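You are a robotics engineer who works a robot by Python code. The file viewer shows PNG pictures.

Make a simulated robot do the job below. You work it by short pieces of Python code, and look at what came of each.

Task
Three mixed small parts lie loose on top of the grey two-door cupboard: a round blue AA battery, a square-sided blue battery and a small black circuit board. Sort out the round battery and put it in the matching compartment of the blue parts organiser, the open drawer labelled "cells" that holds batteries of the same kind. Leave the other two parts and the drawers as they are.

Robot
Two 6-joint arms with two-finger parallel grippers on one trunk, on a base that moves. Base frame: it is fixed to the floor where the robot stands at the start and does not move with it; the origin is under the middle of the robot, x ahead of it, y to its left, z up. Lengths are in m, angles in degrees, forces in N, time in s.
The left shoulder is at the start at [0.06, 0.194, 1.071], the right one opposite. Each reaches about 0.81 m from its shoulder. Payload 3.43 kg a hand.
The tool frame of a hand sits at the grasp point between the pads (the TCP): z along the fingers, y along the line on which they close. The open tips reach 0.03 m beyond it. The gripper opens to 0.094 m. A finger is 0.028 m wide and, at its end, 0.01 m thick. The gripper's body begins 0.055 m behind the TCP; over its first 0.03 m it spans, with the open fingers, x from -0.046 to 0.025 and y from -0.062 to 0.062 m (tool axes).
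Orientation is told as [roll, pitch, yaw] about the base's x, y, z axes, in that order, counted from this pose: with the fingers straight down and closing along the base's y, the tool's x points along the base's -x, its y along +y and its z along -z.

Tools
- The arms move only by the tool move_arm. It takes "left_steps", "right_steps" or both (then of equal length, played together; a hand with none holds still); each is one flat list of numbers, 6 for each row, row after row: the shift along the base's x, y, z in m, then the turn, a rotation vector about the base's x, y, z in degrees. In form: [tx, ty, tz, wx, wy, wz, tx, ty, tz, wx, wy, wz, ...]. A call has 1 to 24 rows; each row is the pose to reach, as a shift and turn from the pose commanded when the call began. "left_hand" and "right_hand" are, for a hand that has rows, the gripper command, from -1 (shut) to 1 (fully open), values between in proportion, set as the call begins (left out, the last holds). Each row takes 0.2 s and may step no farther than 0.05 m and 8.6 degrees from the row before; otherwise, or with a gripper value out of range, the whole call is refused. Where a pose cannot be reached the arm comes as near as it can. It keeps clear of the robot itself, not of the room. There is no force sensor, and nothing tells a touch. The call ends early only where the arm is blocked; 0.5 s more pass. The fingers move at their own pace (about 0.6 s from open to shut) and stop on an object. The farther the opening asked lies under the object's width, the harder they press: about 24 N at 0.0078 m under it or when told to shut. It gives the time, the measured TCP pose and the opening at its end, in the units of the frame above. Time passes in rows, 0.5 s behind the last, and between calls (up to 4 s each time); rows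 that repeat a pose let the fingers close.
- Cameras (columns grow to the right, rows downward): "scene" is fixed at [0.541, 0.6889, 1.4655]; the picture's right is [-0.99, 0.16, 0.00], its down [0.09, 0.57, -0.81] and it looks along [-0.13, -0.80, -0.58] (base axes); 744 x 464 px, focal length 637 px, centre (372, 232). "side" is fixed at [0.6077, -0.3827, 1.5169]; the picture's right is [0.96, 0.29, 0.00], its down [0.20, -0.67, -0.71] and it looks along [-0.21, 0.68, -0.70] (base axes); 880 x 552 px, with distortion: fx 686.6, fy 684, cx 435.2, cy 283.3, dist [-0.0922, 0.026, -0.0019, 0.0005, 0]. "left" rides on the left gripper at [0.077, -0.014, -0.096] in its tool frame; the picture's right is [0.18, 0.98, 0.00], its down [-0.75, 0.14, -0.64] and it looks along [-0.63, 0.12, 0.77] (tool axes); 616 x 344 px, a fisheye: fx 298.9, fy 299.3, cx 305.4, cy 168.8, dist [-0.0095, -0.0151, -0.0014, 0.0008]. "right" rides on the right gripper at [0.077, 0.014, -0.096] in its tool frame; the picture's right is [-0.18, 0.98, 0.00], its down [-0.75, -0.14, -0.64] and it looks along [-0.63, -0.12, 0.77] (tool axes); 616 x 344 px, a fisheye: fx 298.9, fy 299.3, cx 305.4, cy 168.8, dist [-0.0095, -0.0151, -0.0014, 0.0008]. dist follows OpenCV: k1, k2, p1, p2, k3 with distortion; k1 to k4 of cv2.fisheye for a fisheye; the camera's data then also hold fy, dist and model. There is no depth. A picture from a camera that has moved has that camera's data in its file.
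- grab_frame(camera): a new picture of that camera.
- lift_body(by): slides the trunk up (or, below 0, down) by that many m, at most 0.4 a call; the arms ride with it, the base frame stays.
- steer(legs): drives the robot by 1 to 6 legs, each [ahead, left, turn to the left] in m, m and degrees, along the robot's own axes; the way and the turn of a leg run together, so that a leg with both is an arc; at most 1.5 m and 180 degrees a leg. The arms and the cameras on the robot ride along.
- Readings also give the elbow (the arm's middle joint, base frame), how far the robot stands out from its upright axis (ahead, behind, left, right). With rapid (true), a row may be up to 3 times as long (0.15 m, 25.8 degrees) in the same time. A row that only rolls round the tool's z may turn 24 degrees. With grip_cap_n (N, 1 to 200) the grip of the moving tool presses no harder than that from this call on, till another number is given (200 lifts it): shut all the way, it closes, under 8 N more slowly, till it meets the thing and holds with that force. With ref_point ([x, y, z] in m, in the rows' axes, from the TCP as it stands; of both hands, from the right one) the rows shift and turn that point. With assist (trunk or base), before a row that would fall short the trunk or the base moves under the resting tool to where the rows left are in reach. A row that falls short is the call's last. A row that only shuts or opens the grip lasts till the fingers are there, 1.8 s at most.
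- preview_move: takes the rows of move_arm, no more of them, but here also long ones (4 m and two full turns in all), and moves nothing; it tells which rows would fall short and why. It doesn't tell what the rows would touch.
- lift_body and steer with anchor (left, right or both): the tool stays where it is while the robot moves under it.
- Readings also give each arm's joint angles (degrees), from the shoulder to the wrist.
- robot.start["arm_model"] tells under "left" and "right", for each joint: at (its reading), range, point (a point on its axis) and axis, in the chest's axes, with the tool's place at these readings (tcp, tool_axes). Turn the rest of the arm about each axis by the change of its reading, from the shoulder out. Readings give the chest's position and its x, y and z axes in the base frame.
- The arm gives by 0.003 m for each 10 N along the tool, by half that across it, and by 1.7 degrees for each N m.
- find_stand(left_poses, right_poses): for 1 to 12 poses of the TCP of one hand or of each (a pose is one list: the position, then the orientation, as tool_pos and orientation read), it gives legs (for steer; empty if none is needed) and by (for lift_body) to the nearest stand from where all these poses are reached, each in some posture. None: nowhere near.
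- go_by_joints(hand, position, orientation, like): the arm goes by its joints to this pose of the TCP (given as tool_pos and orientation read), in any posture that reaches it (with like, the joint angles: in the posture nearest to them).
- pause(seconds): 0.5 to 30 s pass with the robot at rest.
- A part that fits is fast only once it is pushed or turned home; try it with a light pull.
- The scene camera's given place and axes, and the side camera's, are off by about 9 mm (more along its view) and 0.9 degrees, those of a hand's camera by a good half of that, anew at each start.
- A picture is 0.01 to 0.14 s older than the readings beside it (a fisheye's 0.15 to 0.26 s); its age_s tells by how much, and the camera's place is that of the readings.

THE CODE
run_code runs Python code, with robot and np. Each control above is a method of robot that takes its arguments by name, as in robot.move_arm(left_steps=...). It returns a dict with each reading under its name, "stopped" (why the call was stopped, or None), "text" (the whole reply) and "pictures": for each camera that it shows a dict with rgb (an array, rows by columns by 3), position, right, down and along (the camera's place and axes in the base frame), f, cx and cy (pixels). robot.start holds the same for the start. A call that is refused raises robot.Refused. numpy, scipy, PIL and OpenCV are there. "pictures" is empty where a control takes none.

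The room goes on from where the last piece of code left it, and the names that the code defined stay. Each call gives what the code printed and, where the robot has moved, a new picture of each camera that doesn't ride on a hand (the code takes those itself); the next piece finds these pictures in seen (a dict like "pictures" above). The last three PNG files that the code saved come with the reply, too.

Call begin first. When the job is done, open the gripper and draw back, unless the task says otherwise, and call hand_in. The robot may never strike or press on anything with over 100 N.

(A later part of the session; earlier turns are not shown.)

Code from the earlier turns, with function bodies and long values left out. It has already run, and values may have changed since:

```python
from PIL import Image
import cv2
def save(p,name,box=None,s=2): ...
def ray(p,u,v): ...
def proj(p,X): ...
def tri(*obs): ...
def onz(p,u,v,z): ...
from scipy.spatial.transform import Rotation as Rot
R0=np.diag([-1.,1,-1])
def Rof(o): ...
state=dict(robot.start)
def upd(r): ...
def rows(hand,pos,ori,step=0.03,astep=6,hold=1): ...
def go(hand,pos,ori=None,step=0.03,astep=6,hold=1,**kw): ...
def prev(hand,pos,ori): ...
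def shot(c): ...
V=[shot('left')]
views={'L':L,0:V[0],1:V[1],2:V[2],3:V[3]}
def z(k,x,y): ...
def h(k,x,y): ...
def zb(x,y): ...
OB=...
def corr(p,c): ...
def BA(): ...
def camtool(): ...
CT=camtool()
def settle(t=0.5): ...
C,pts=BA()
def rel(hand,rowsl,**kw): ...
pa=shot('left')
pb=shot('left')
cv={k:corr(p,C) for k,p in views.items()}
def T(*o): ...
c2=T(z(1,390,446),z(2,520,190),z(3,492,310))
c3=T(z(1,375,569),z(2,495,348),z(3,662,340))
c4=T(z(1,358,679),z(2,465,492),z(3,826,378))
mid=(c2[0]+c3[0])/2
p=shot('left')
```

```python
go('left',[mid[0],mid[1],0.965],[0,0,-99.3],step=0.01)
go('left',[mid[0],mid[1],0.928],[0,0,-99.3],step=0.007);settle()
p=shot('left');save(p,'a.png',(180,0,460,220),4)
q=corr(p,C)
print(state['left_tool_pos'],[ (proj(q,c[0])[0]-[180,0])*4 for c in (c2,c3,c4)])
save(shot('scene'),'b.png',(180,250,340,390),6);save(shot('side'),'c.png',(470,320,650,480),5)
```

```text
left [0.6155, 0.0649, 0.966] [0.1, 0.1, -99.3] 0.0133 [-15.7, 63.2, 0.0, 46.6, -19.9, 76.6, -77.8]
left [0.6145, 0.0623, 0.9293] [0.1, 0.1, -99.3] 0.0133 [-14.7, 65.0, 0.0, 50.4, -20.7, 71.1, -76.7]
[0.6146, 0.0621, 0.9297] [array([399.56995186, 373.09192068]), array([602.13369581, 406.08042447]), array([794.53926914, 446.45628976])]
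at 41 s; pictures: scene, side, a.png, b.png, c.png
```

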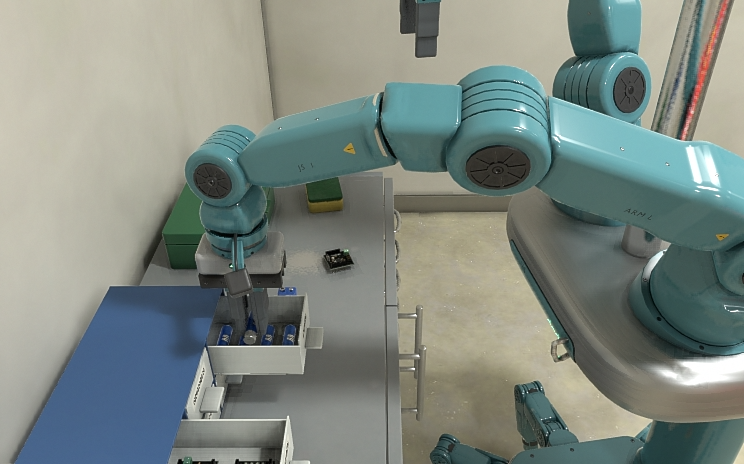

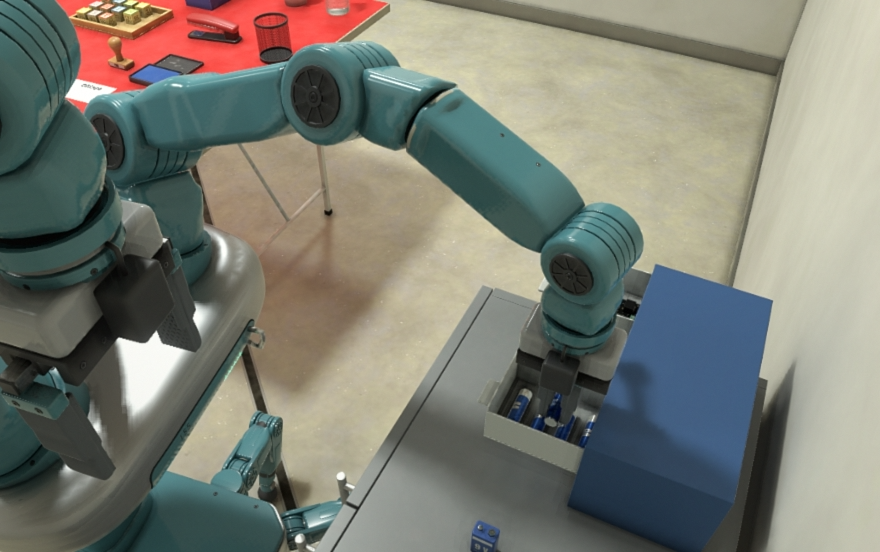

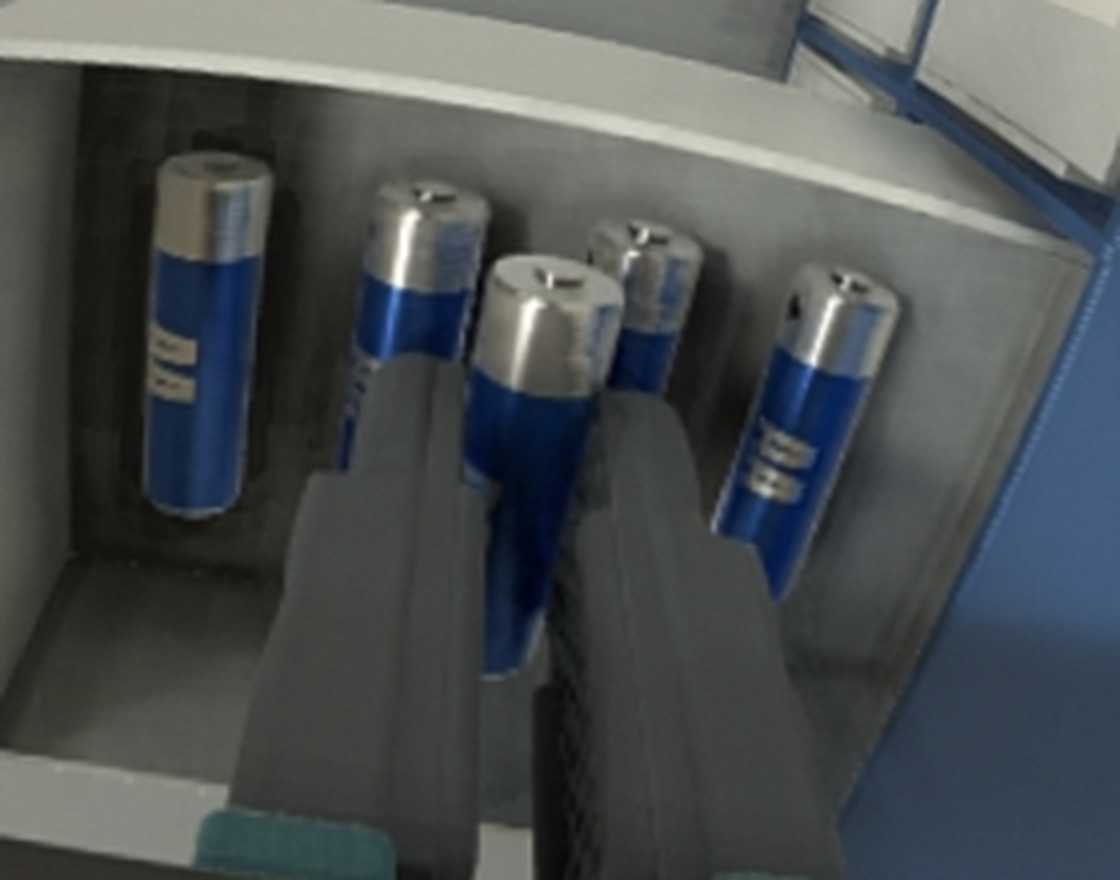

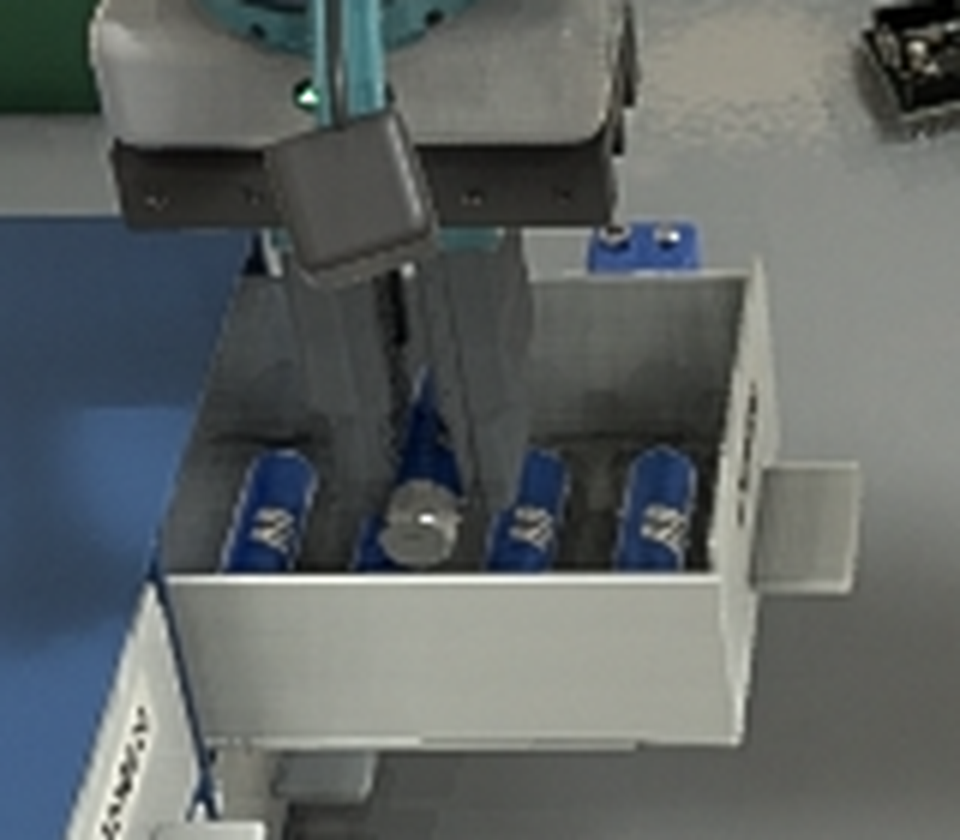

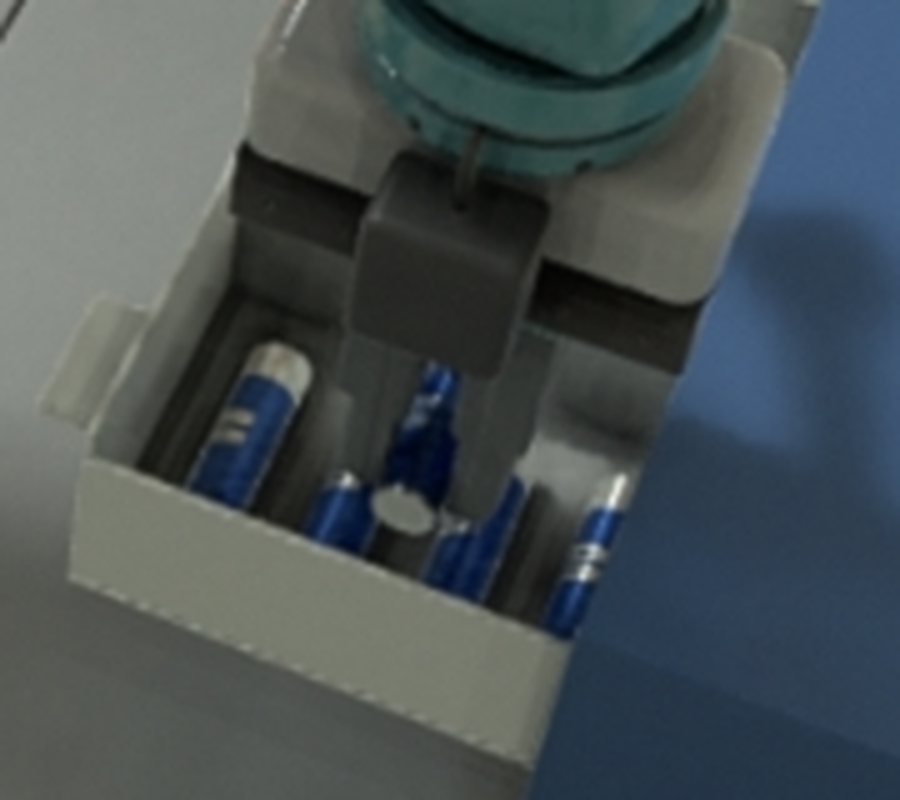

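```python
rel('left',[[0,0.0003,-0.003*i] for i in range(1,5)]+[[0,0.0003,-0.012]]);settle()
print(state['left_tool_pos'])
dz=0.9148-state['left_tool_pos'][2]
if dz<-0.001: rel('left',[[0,0,dz/2],[0,0,dz],[0,0,dz]]);settle()
pa=shot('left');save(pa,'a.png',(180,0,460,220),4)
print(state['left_tool_pos'],state['left_opening'])
```

```text
left [0.6148, 0.0639, 0.9169] [-0.4, 0.0, -99.3] 0.0133
[0.6149, 0.0638, 0.9173]
left [0.6143, 0.0645, 0.915] [-0.3, 0.0, -99.3] 0.0133
[0.6142, 0.0645, 0.9151] 0.0133
at 44 s; pictures: scene, side, a.png
```

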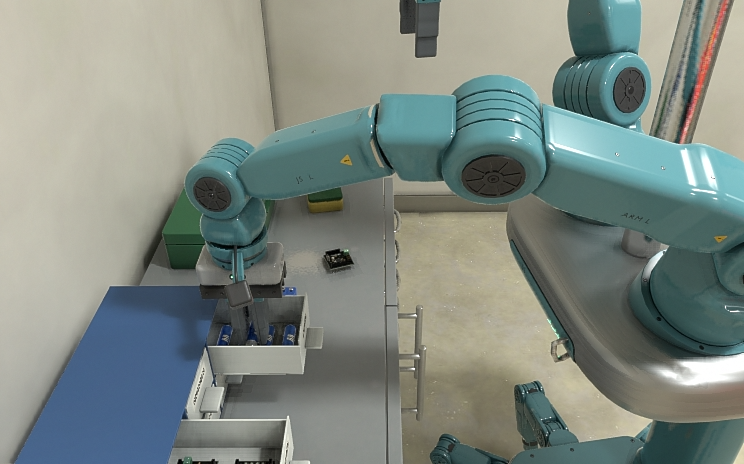

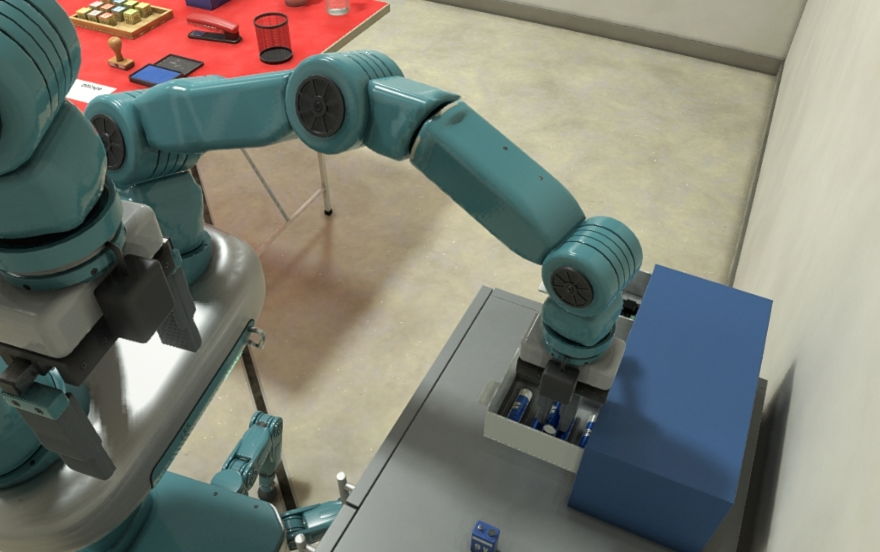

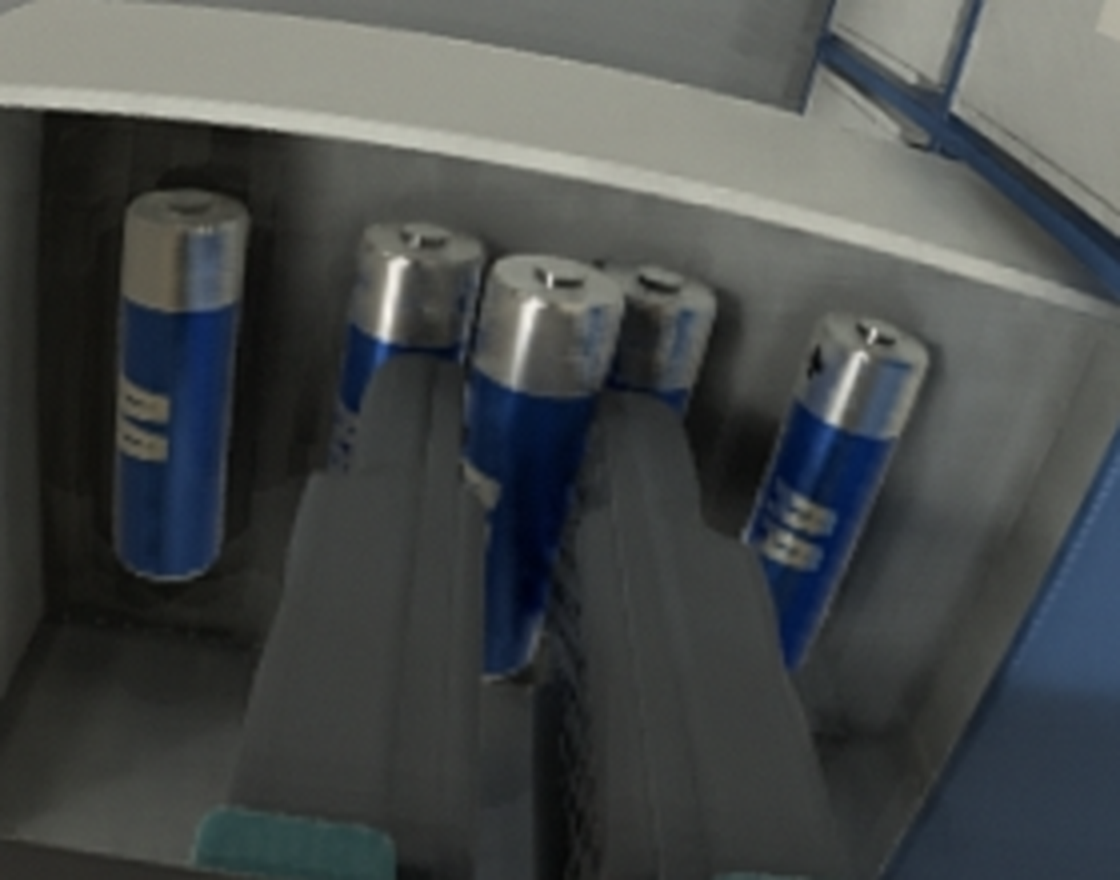

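```python
rel('left',[[0,0,0]]*5,left_hand=-0.55);settle(1.0)
pa=shot('left');save(pa,'a.png',(180,0,460,220),4)
rel('left',[[0,0,0.008*i] for i in range(1,12)]);settle()
pb=shot('left');save(pb,'b.png',(180,0,460,220),4)
```

```text
left [0.6155, 0.0648, 0.9146] [-0.3, 0.0, -99.3] 0.0212
left [0.6144, 0.0643, 1.002] [-0.3, 0.0, -99.3] 0.0212
at 50 s; pictures: scene, side, a.png, b.png
```

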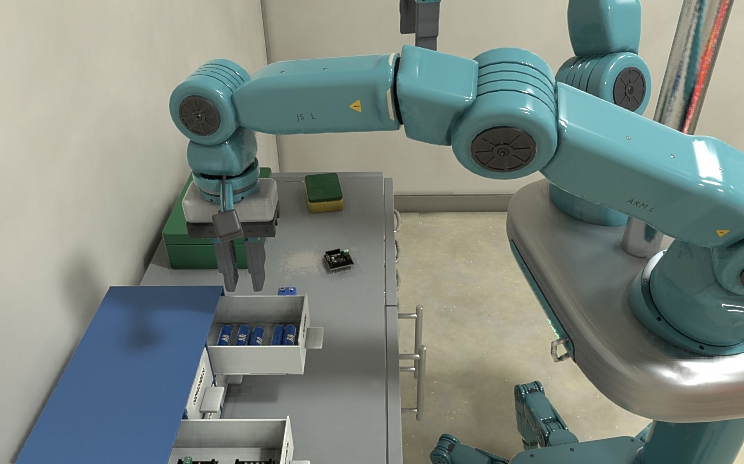

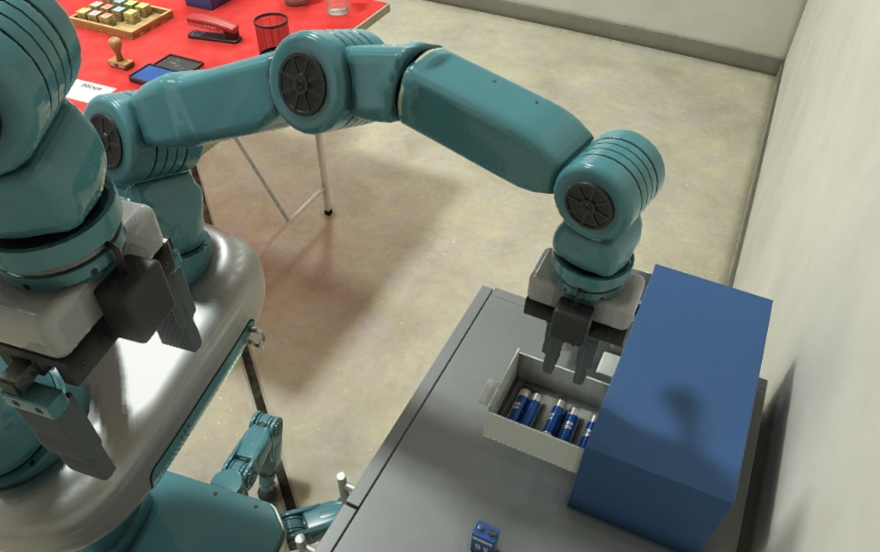

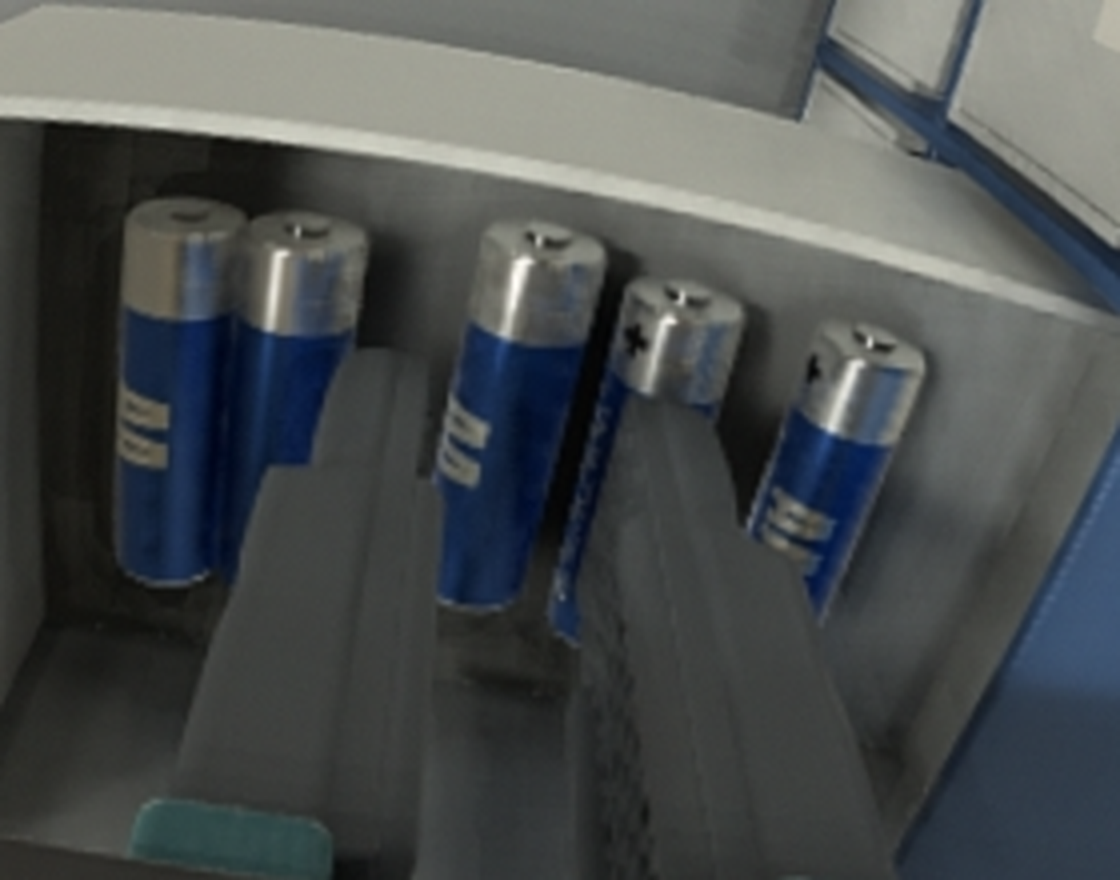

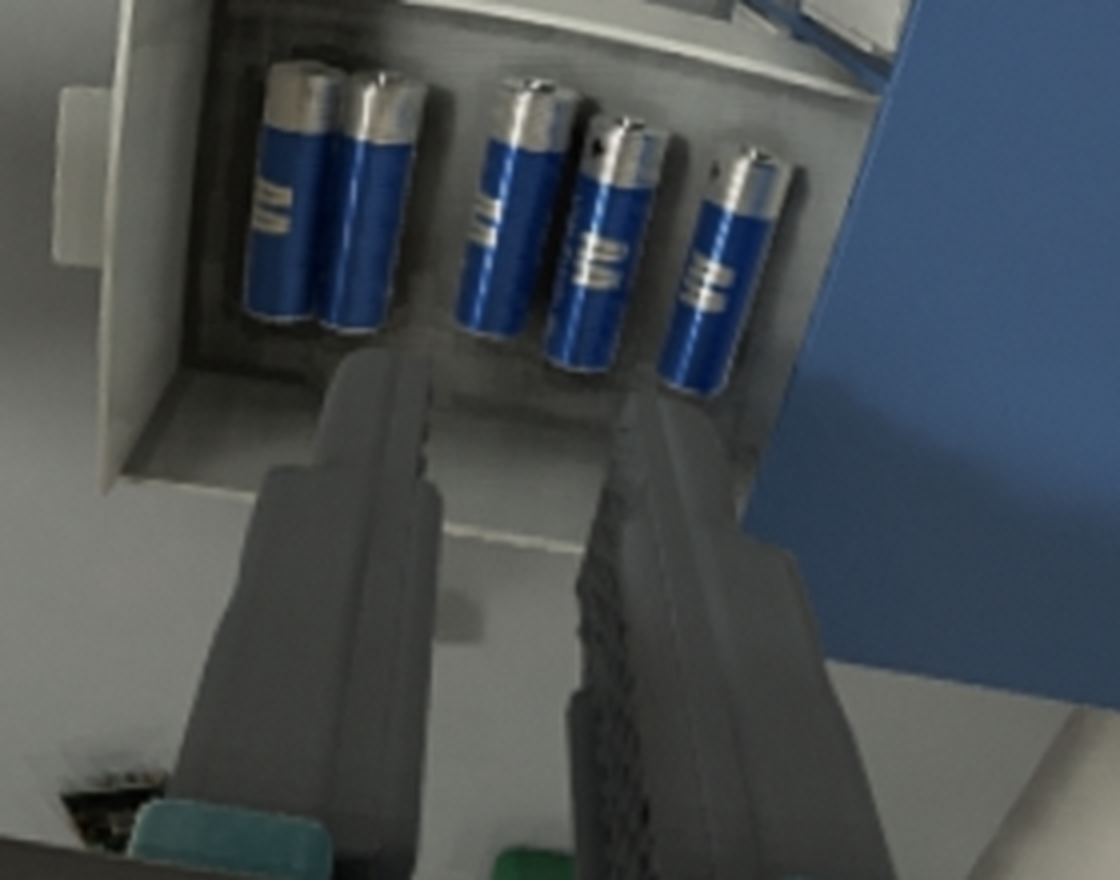

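```python
def toolpose(p):
    M=np.stack([p['right'],p['down'],p['along']],1);Mt=np.stack([CT['right'],CT['down'],CT['along']],1)
    Rt=M@np.linalg.inv(Mt);return p['position']-Rt@CT['position'],Rot.from_matrix(Rt@R0).as_euler('xyz',degrees=True)
print(toolpose(V[3]))
go('left',V[3]['tp'],V[3]['to'],step=0.01,left_hand=1,hold=3);settle()
W=shot('left')
ax=np.array([np.cos(np.radians(-9.3)),np.sin(np.radians(-9.3)),0]);ay=np.array([-ax[1],ax[0],0]);O=c2[0].copy()
def ortho(p,z=0.877,s0=-0.05,s1=0.075,t0=-0.04,t1=0.04,k=8000):
    q=corr(p,C);S,Tt=np.meshgrid(np.arange(s0,s1,1/k),np.arange(t1,t0,-1/k))
    X=O+S.reshape(-1,1)*ax+Tt.reshape(-1,1)*ay;X[:,2]=z
    uv=proj(q,X).reshape(*S.shape,2).astype(np.float32)-0.5
    im=cv2.remap(p['rgb'],uv[...,0],uv[...,1],cv2.INTER_CUBIC)
    for s in range(int(s0*1000),int(s1*1000),5):
        u=int((s/1000-s0)*k);cv2.line(im,(u,0),(u,12 if s%10 else 22),(255,255,0),1)
        if s%10==0: cv2.putText(im,str(s),(u-10,38),0,0.45,(255,255,0),1)
    return im
Image.fromarray(np.vstack([ortho(V[3]),ortho(W)])).save('a.png')
```

```text
(array([0.59277992, 0.0741814 , 1.00917404]), array([-5.94862878e-03, -3.08967641e-01, -1.00237395e+02]))
left [0.5912, 0.074, 1.0087] [0.0, -0.3, -99.9] 0.0935 [-16.9, 54.3, 0.0, 56.1, -19.4, 76.4, -77.2]
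at 51 s; pictures: scene, side, a.png
```

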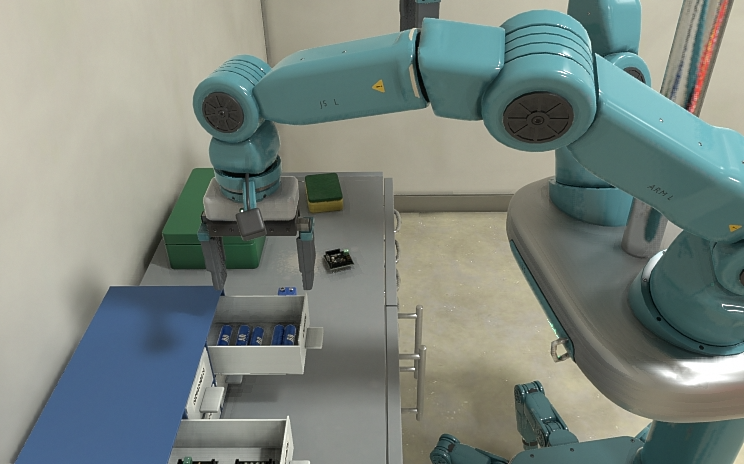

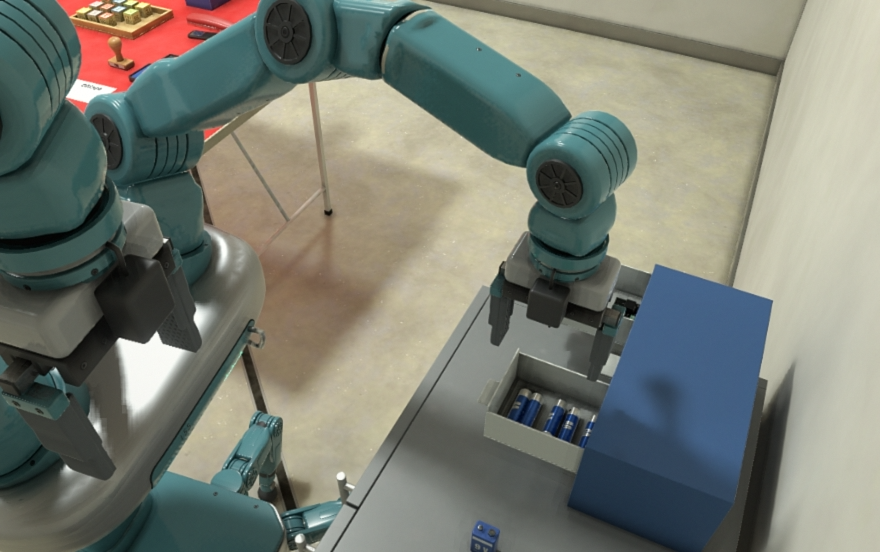

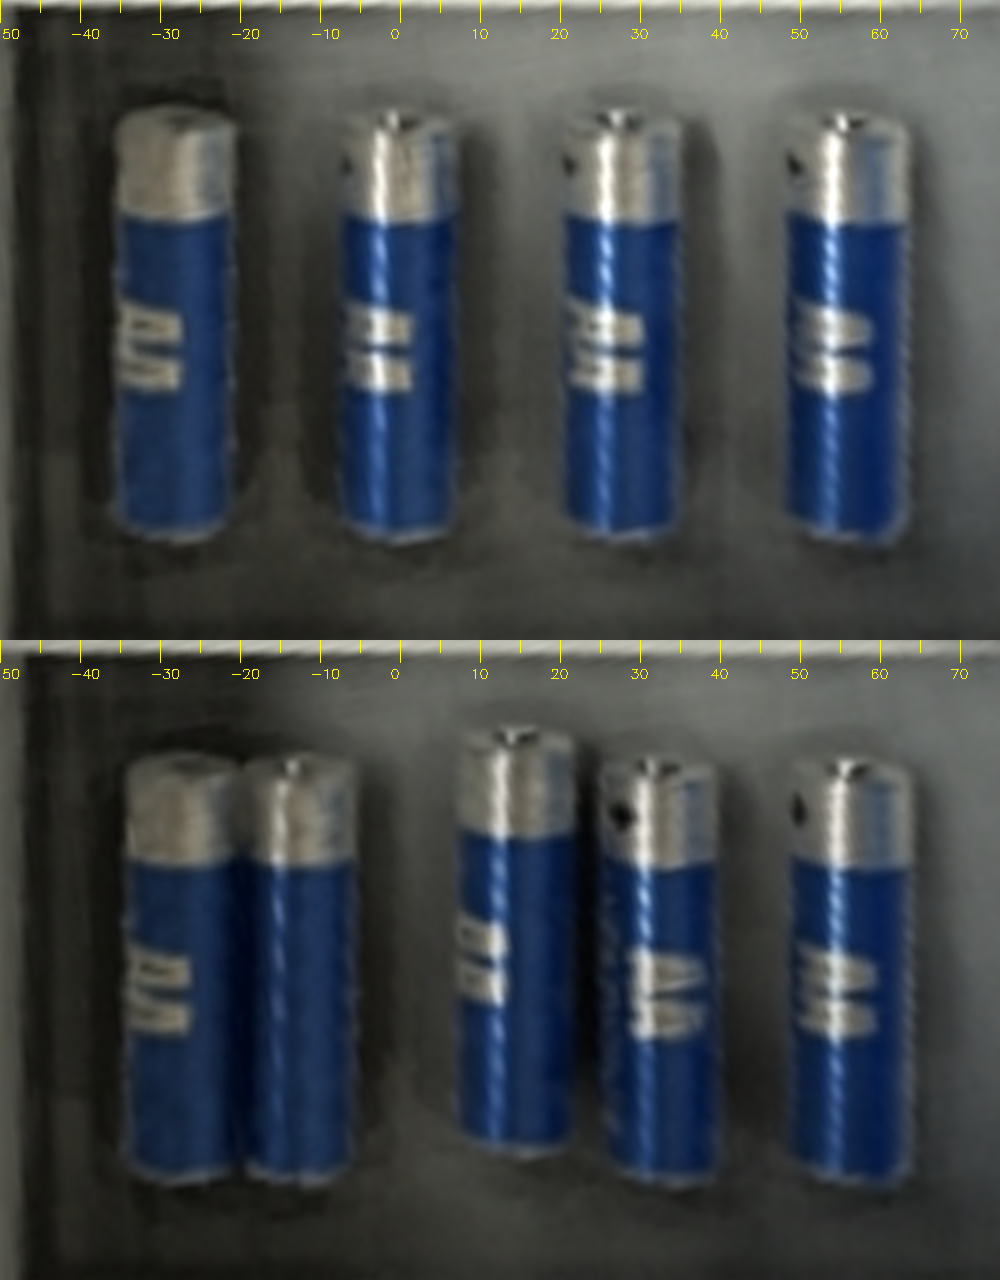

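```python
def Pw(s,t,z):
    X=O+ax*s/1000+ay*t/1000;X[2]=z;return X
def stz():
    d=np.array(state['left_tool_pos'])-O;return round(d@ax*1000,1),round(d@ay*1000,1),state['left_tool_pos'][2]
def mv(ds,dt,dz,n=3):
    d=ax*ds/1000+ay*dt/1000+np.array([0,0,dz/1000])
    r=robot.move_arm(left_steps=[float(x) for i in range(1,n+1) for x in np.r_[d*i/n,0,0,0]]);upd(r);settle();print('s,t,z',stz(),state['left_orientation'])
go('left',Pw(-12,0,0.99),[0,0,-99.3],step=0.01,left_hand=-1,hold=5)
go('left',Pw(-12,0,0.93),[0,0,-99.3],step=0.007);settle();print(stz())
go('left',Pw(-12,0,0.918),[0,0,-99.3],step=0.003);settle();print(stz())
p=shot('left');save(p,'a.png',(180,0,460,220),4);Image.fromarray(ortho(p)).save('b.png')
```

```text
left [0.589, 0.0661, 0.9891] [0.0, 0.3, -99.4] 0.0402 [-17.2, 55.2, 0.0, 58.5, -20.2, 73.5, -75.2]
left [0.5884, 0.0668, 0.9305] [0.0, 0.2, -99.4] 0.0003 [-15.1, 58.8, 0.0, 63.0, -21.5, 65.3, -74.1]
(np.float64(-12.3), np.float64(-0.7), 0.9304)
left [0.5907, 0.0665, 0.9178] [0.0, -0.4, -99.4] 0.0003 [-14.3, 59.9, 0.0, 63.2, -21.2, 63.7, -74.5]
(np.float64(-10.0), np.float64(-0.8), 0.9178)
at 58 s; pictures: scene, side, a.png, b.png
```

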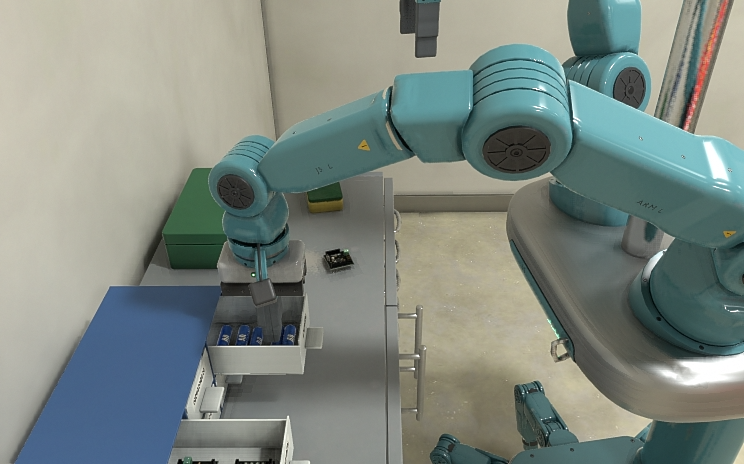

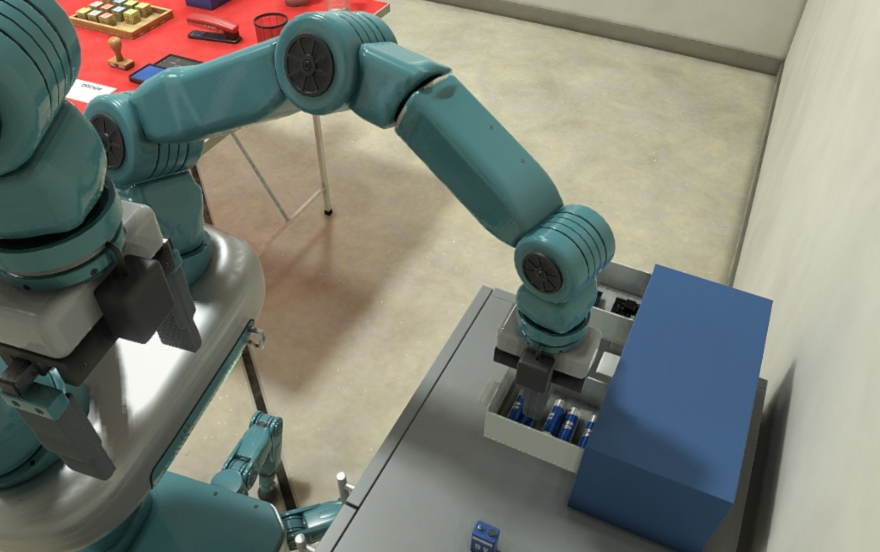

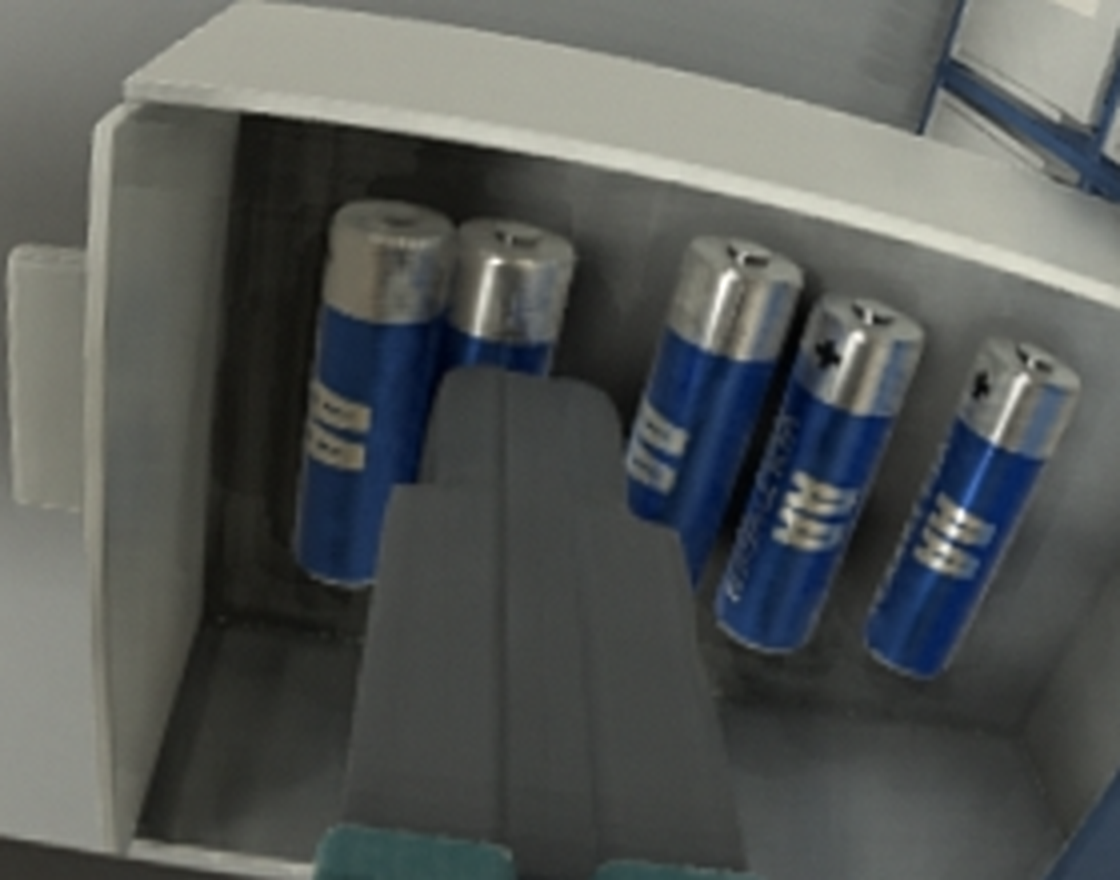

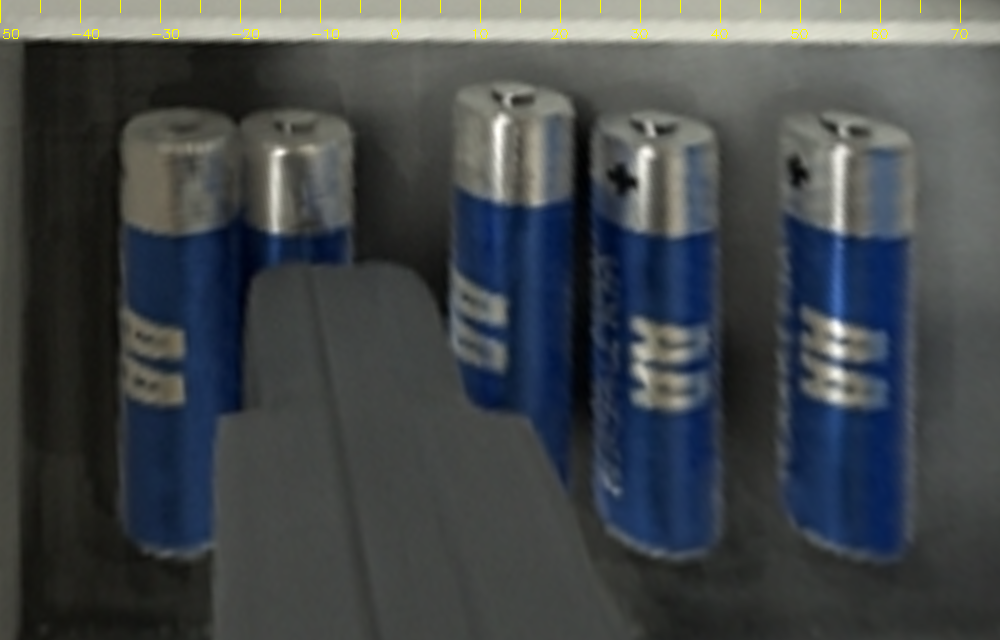

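```python
mv(-2.5,0,0)
mv(0,0,(0.9135-stz()[2])*1000,4)
pa=shot('left')
mv(4,0,0,4)
pb=shot('left')
Image.fromarray(np.vstack([ortho(pa,t0=-0.01),ortho(pb,t0=-0.01)])).save('b.png')
```

```text
s,t,z (np.float64(-13.2), np.float64(0.5), 0.9175) [0.0, -0.4, -99.5]
s,t,z (np.float64(-13.2), np.float64(1.3), 0.9137) [0.0, -0.4, -99.5]
s,t,z (np.float64(-10.7), np.float64(-0.5), 0.9136) [0.0, -0.4, -99.5]
at 62 s; pictures: scene, side, b.png
```

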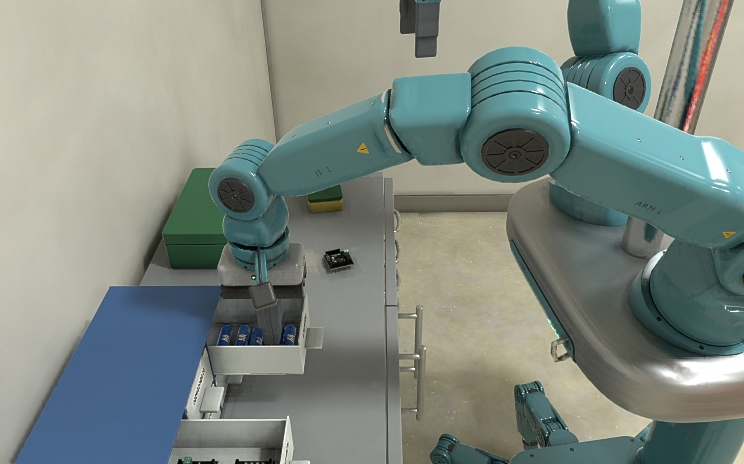

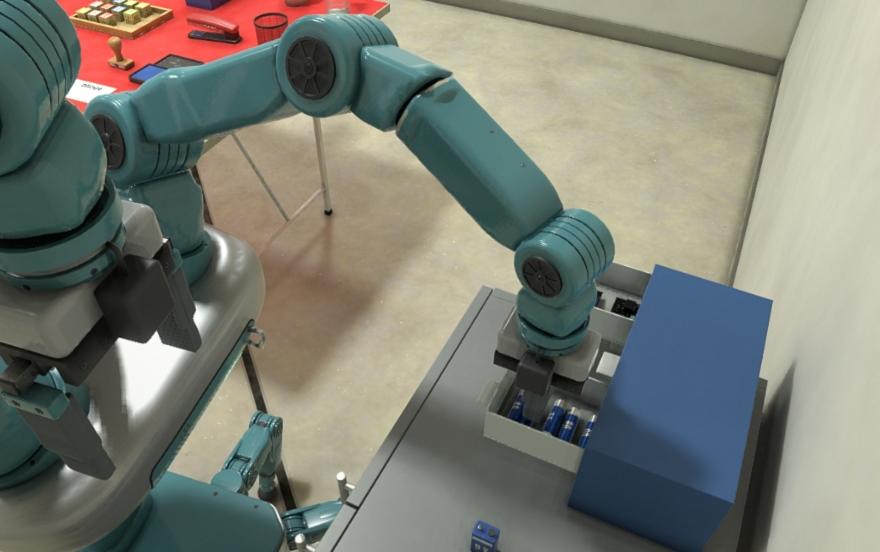

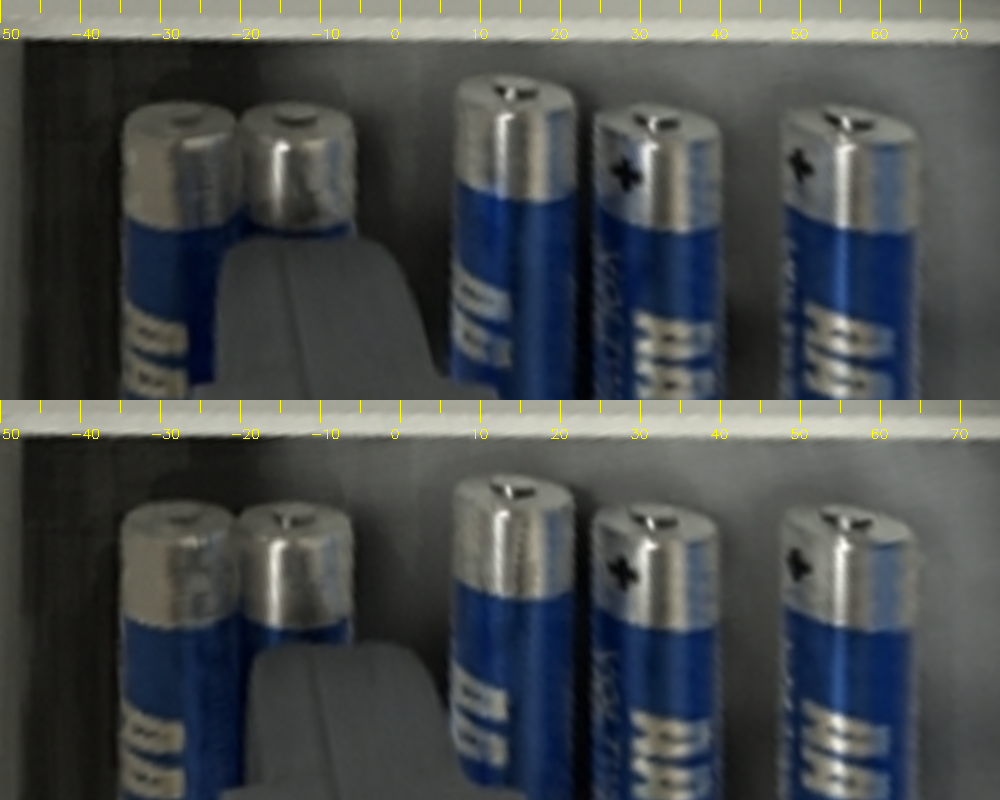

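```python
mv(-4,0,0)
mv(0,0,-1.2,2)
pa=shot('left')
mv(4,0,0,4)
pb=shot('left')
Image.fromarray(np.vstack([ortho(pa,t0=-0.01),ortho(pb,t0=-0.01)])).save('b.png')
```

```text
s,t,z (np.float64(-13.8), np.float64(-0.0), 0.9142) [0.0, -0.4, -99.5]
s,t,z (np.float64(-13.0), np.float64(0.7), 0.9128) [0.0, -0.4, -99.5]
s,t,z (np.float64(-9.3), np.float64(0.8), 0.9132) [0.0, -0.3, -99.5]
at 66 s; pictures: scene, side, b.png
```

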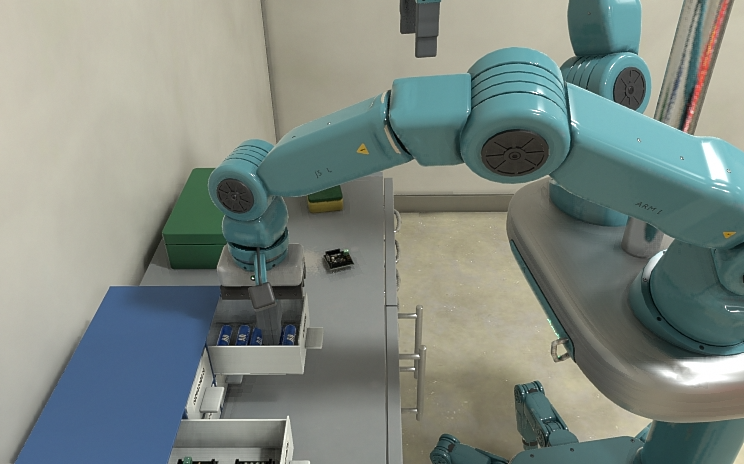

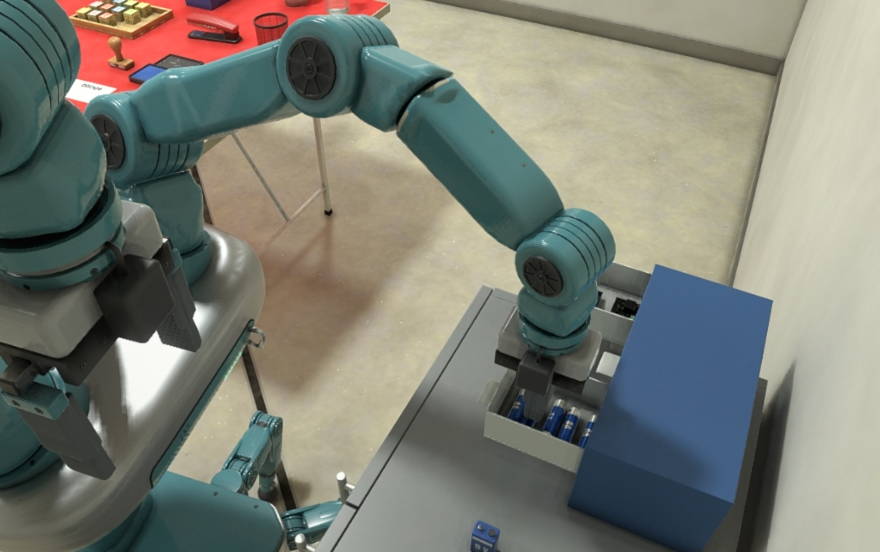

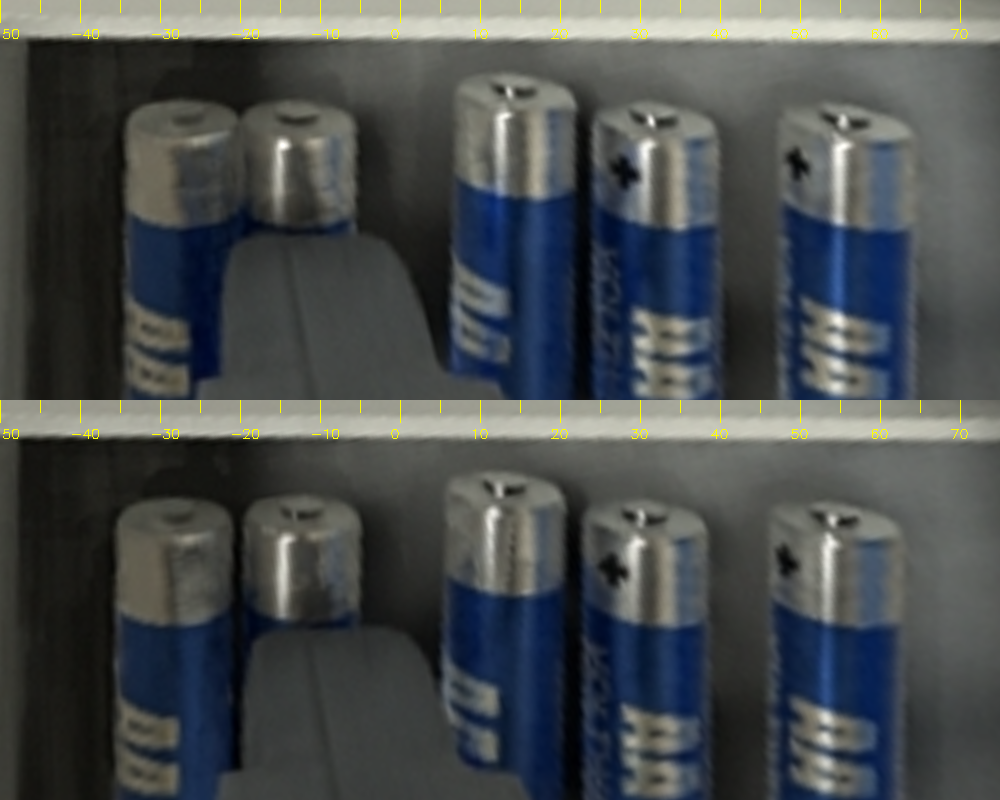

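```python
mv(9,0,-0.2,8)
pa=shot('left')
mv(0,0,4,3)
pb=shot('left')
Image.fromarray(np.vstack([ortho(pa,t0=-0.01),ortho(pb,t0=-0.01)])).save('b.png')
```

```text
s,t,z (np.float64(-1.3), np.float64(-0.2), 0.9132) [0.0, -0.4, -99.5]
s,t,z (np.float64(-1.5), np.float64(-2.0), 0.9167) [0.0, -0.4, -99.5]
at 70 s; pictures: scene, side, b.png
```

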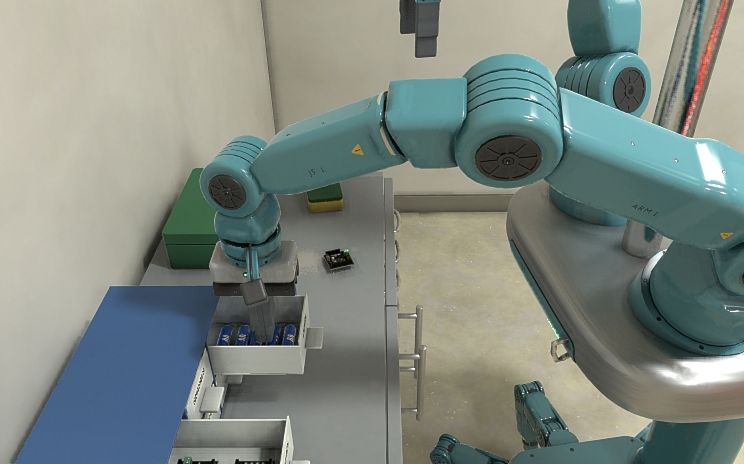

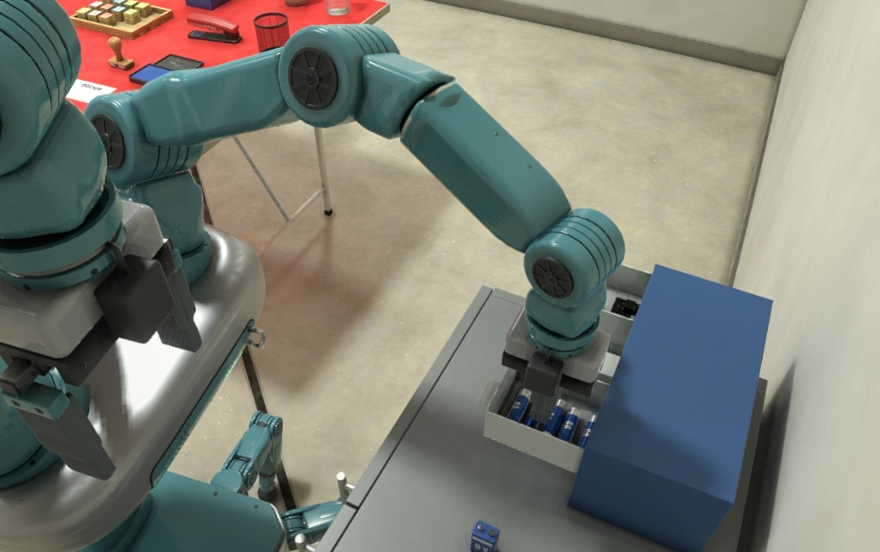

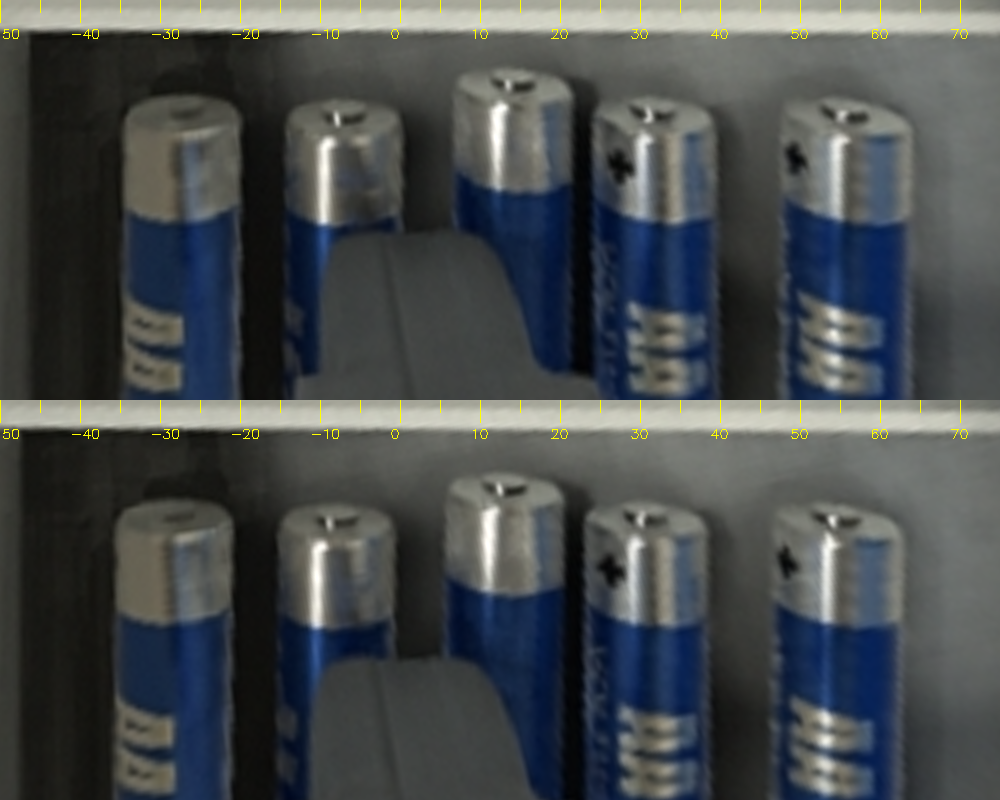

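```python
mv(-10,0.5,0,4)
mv(0,0,-4,4)
pa=shot('left')
mv(11,0,0,10)
pb=shot('left')
Image.fromarray(np.vstack([ortho(pa,t0=-0.01),ortho(pb,t0=-0.01)])).save('b.png')
```

```text
s,t,z (np.float64(-10.4), np.float64(0.1), 0.9162) [0.0, -0.4, -99.5]
s,t,z (np.float64(-11.3), np.float64(2.2), 0.9133) [0.0, -0.4, -99.4]
s,t,z (np.float64(1.3), np.float64(1.4), 0.9126) [0.0, -0.4, -99.5]
at 76 s; pictures: scene, side, b.png
```

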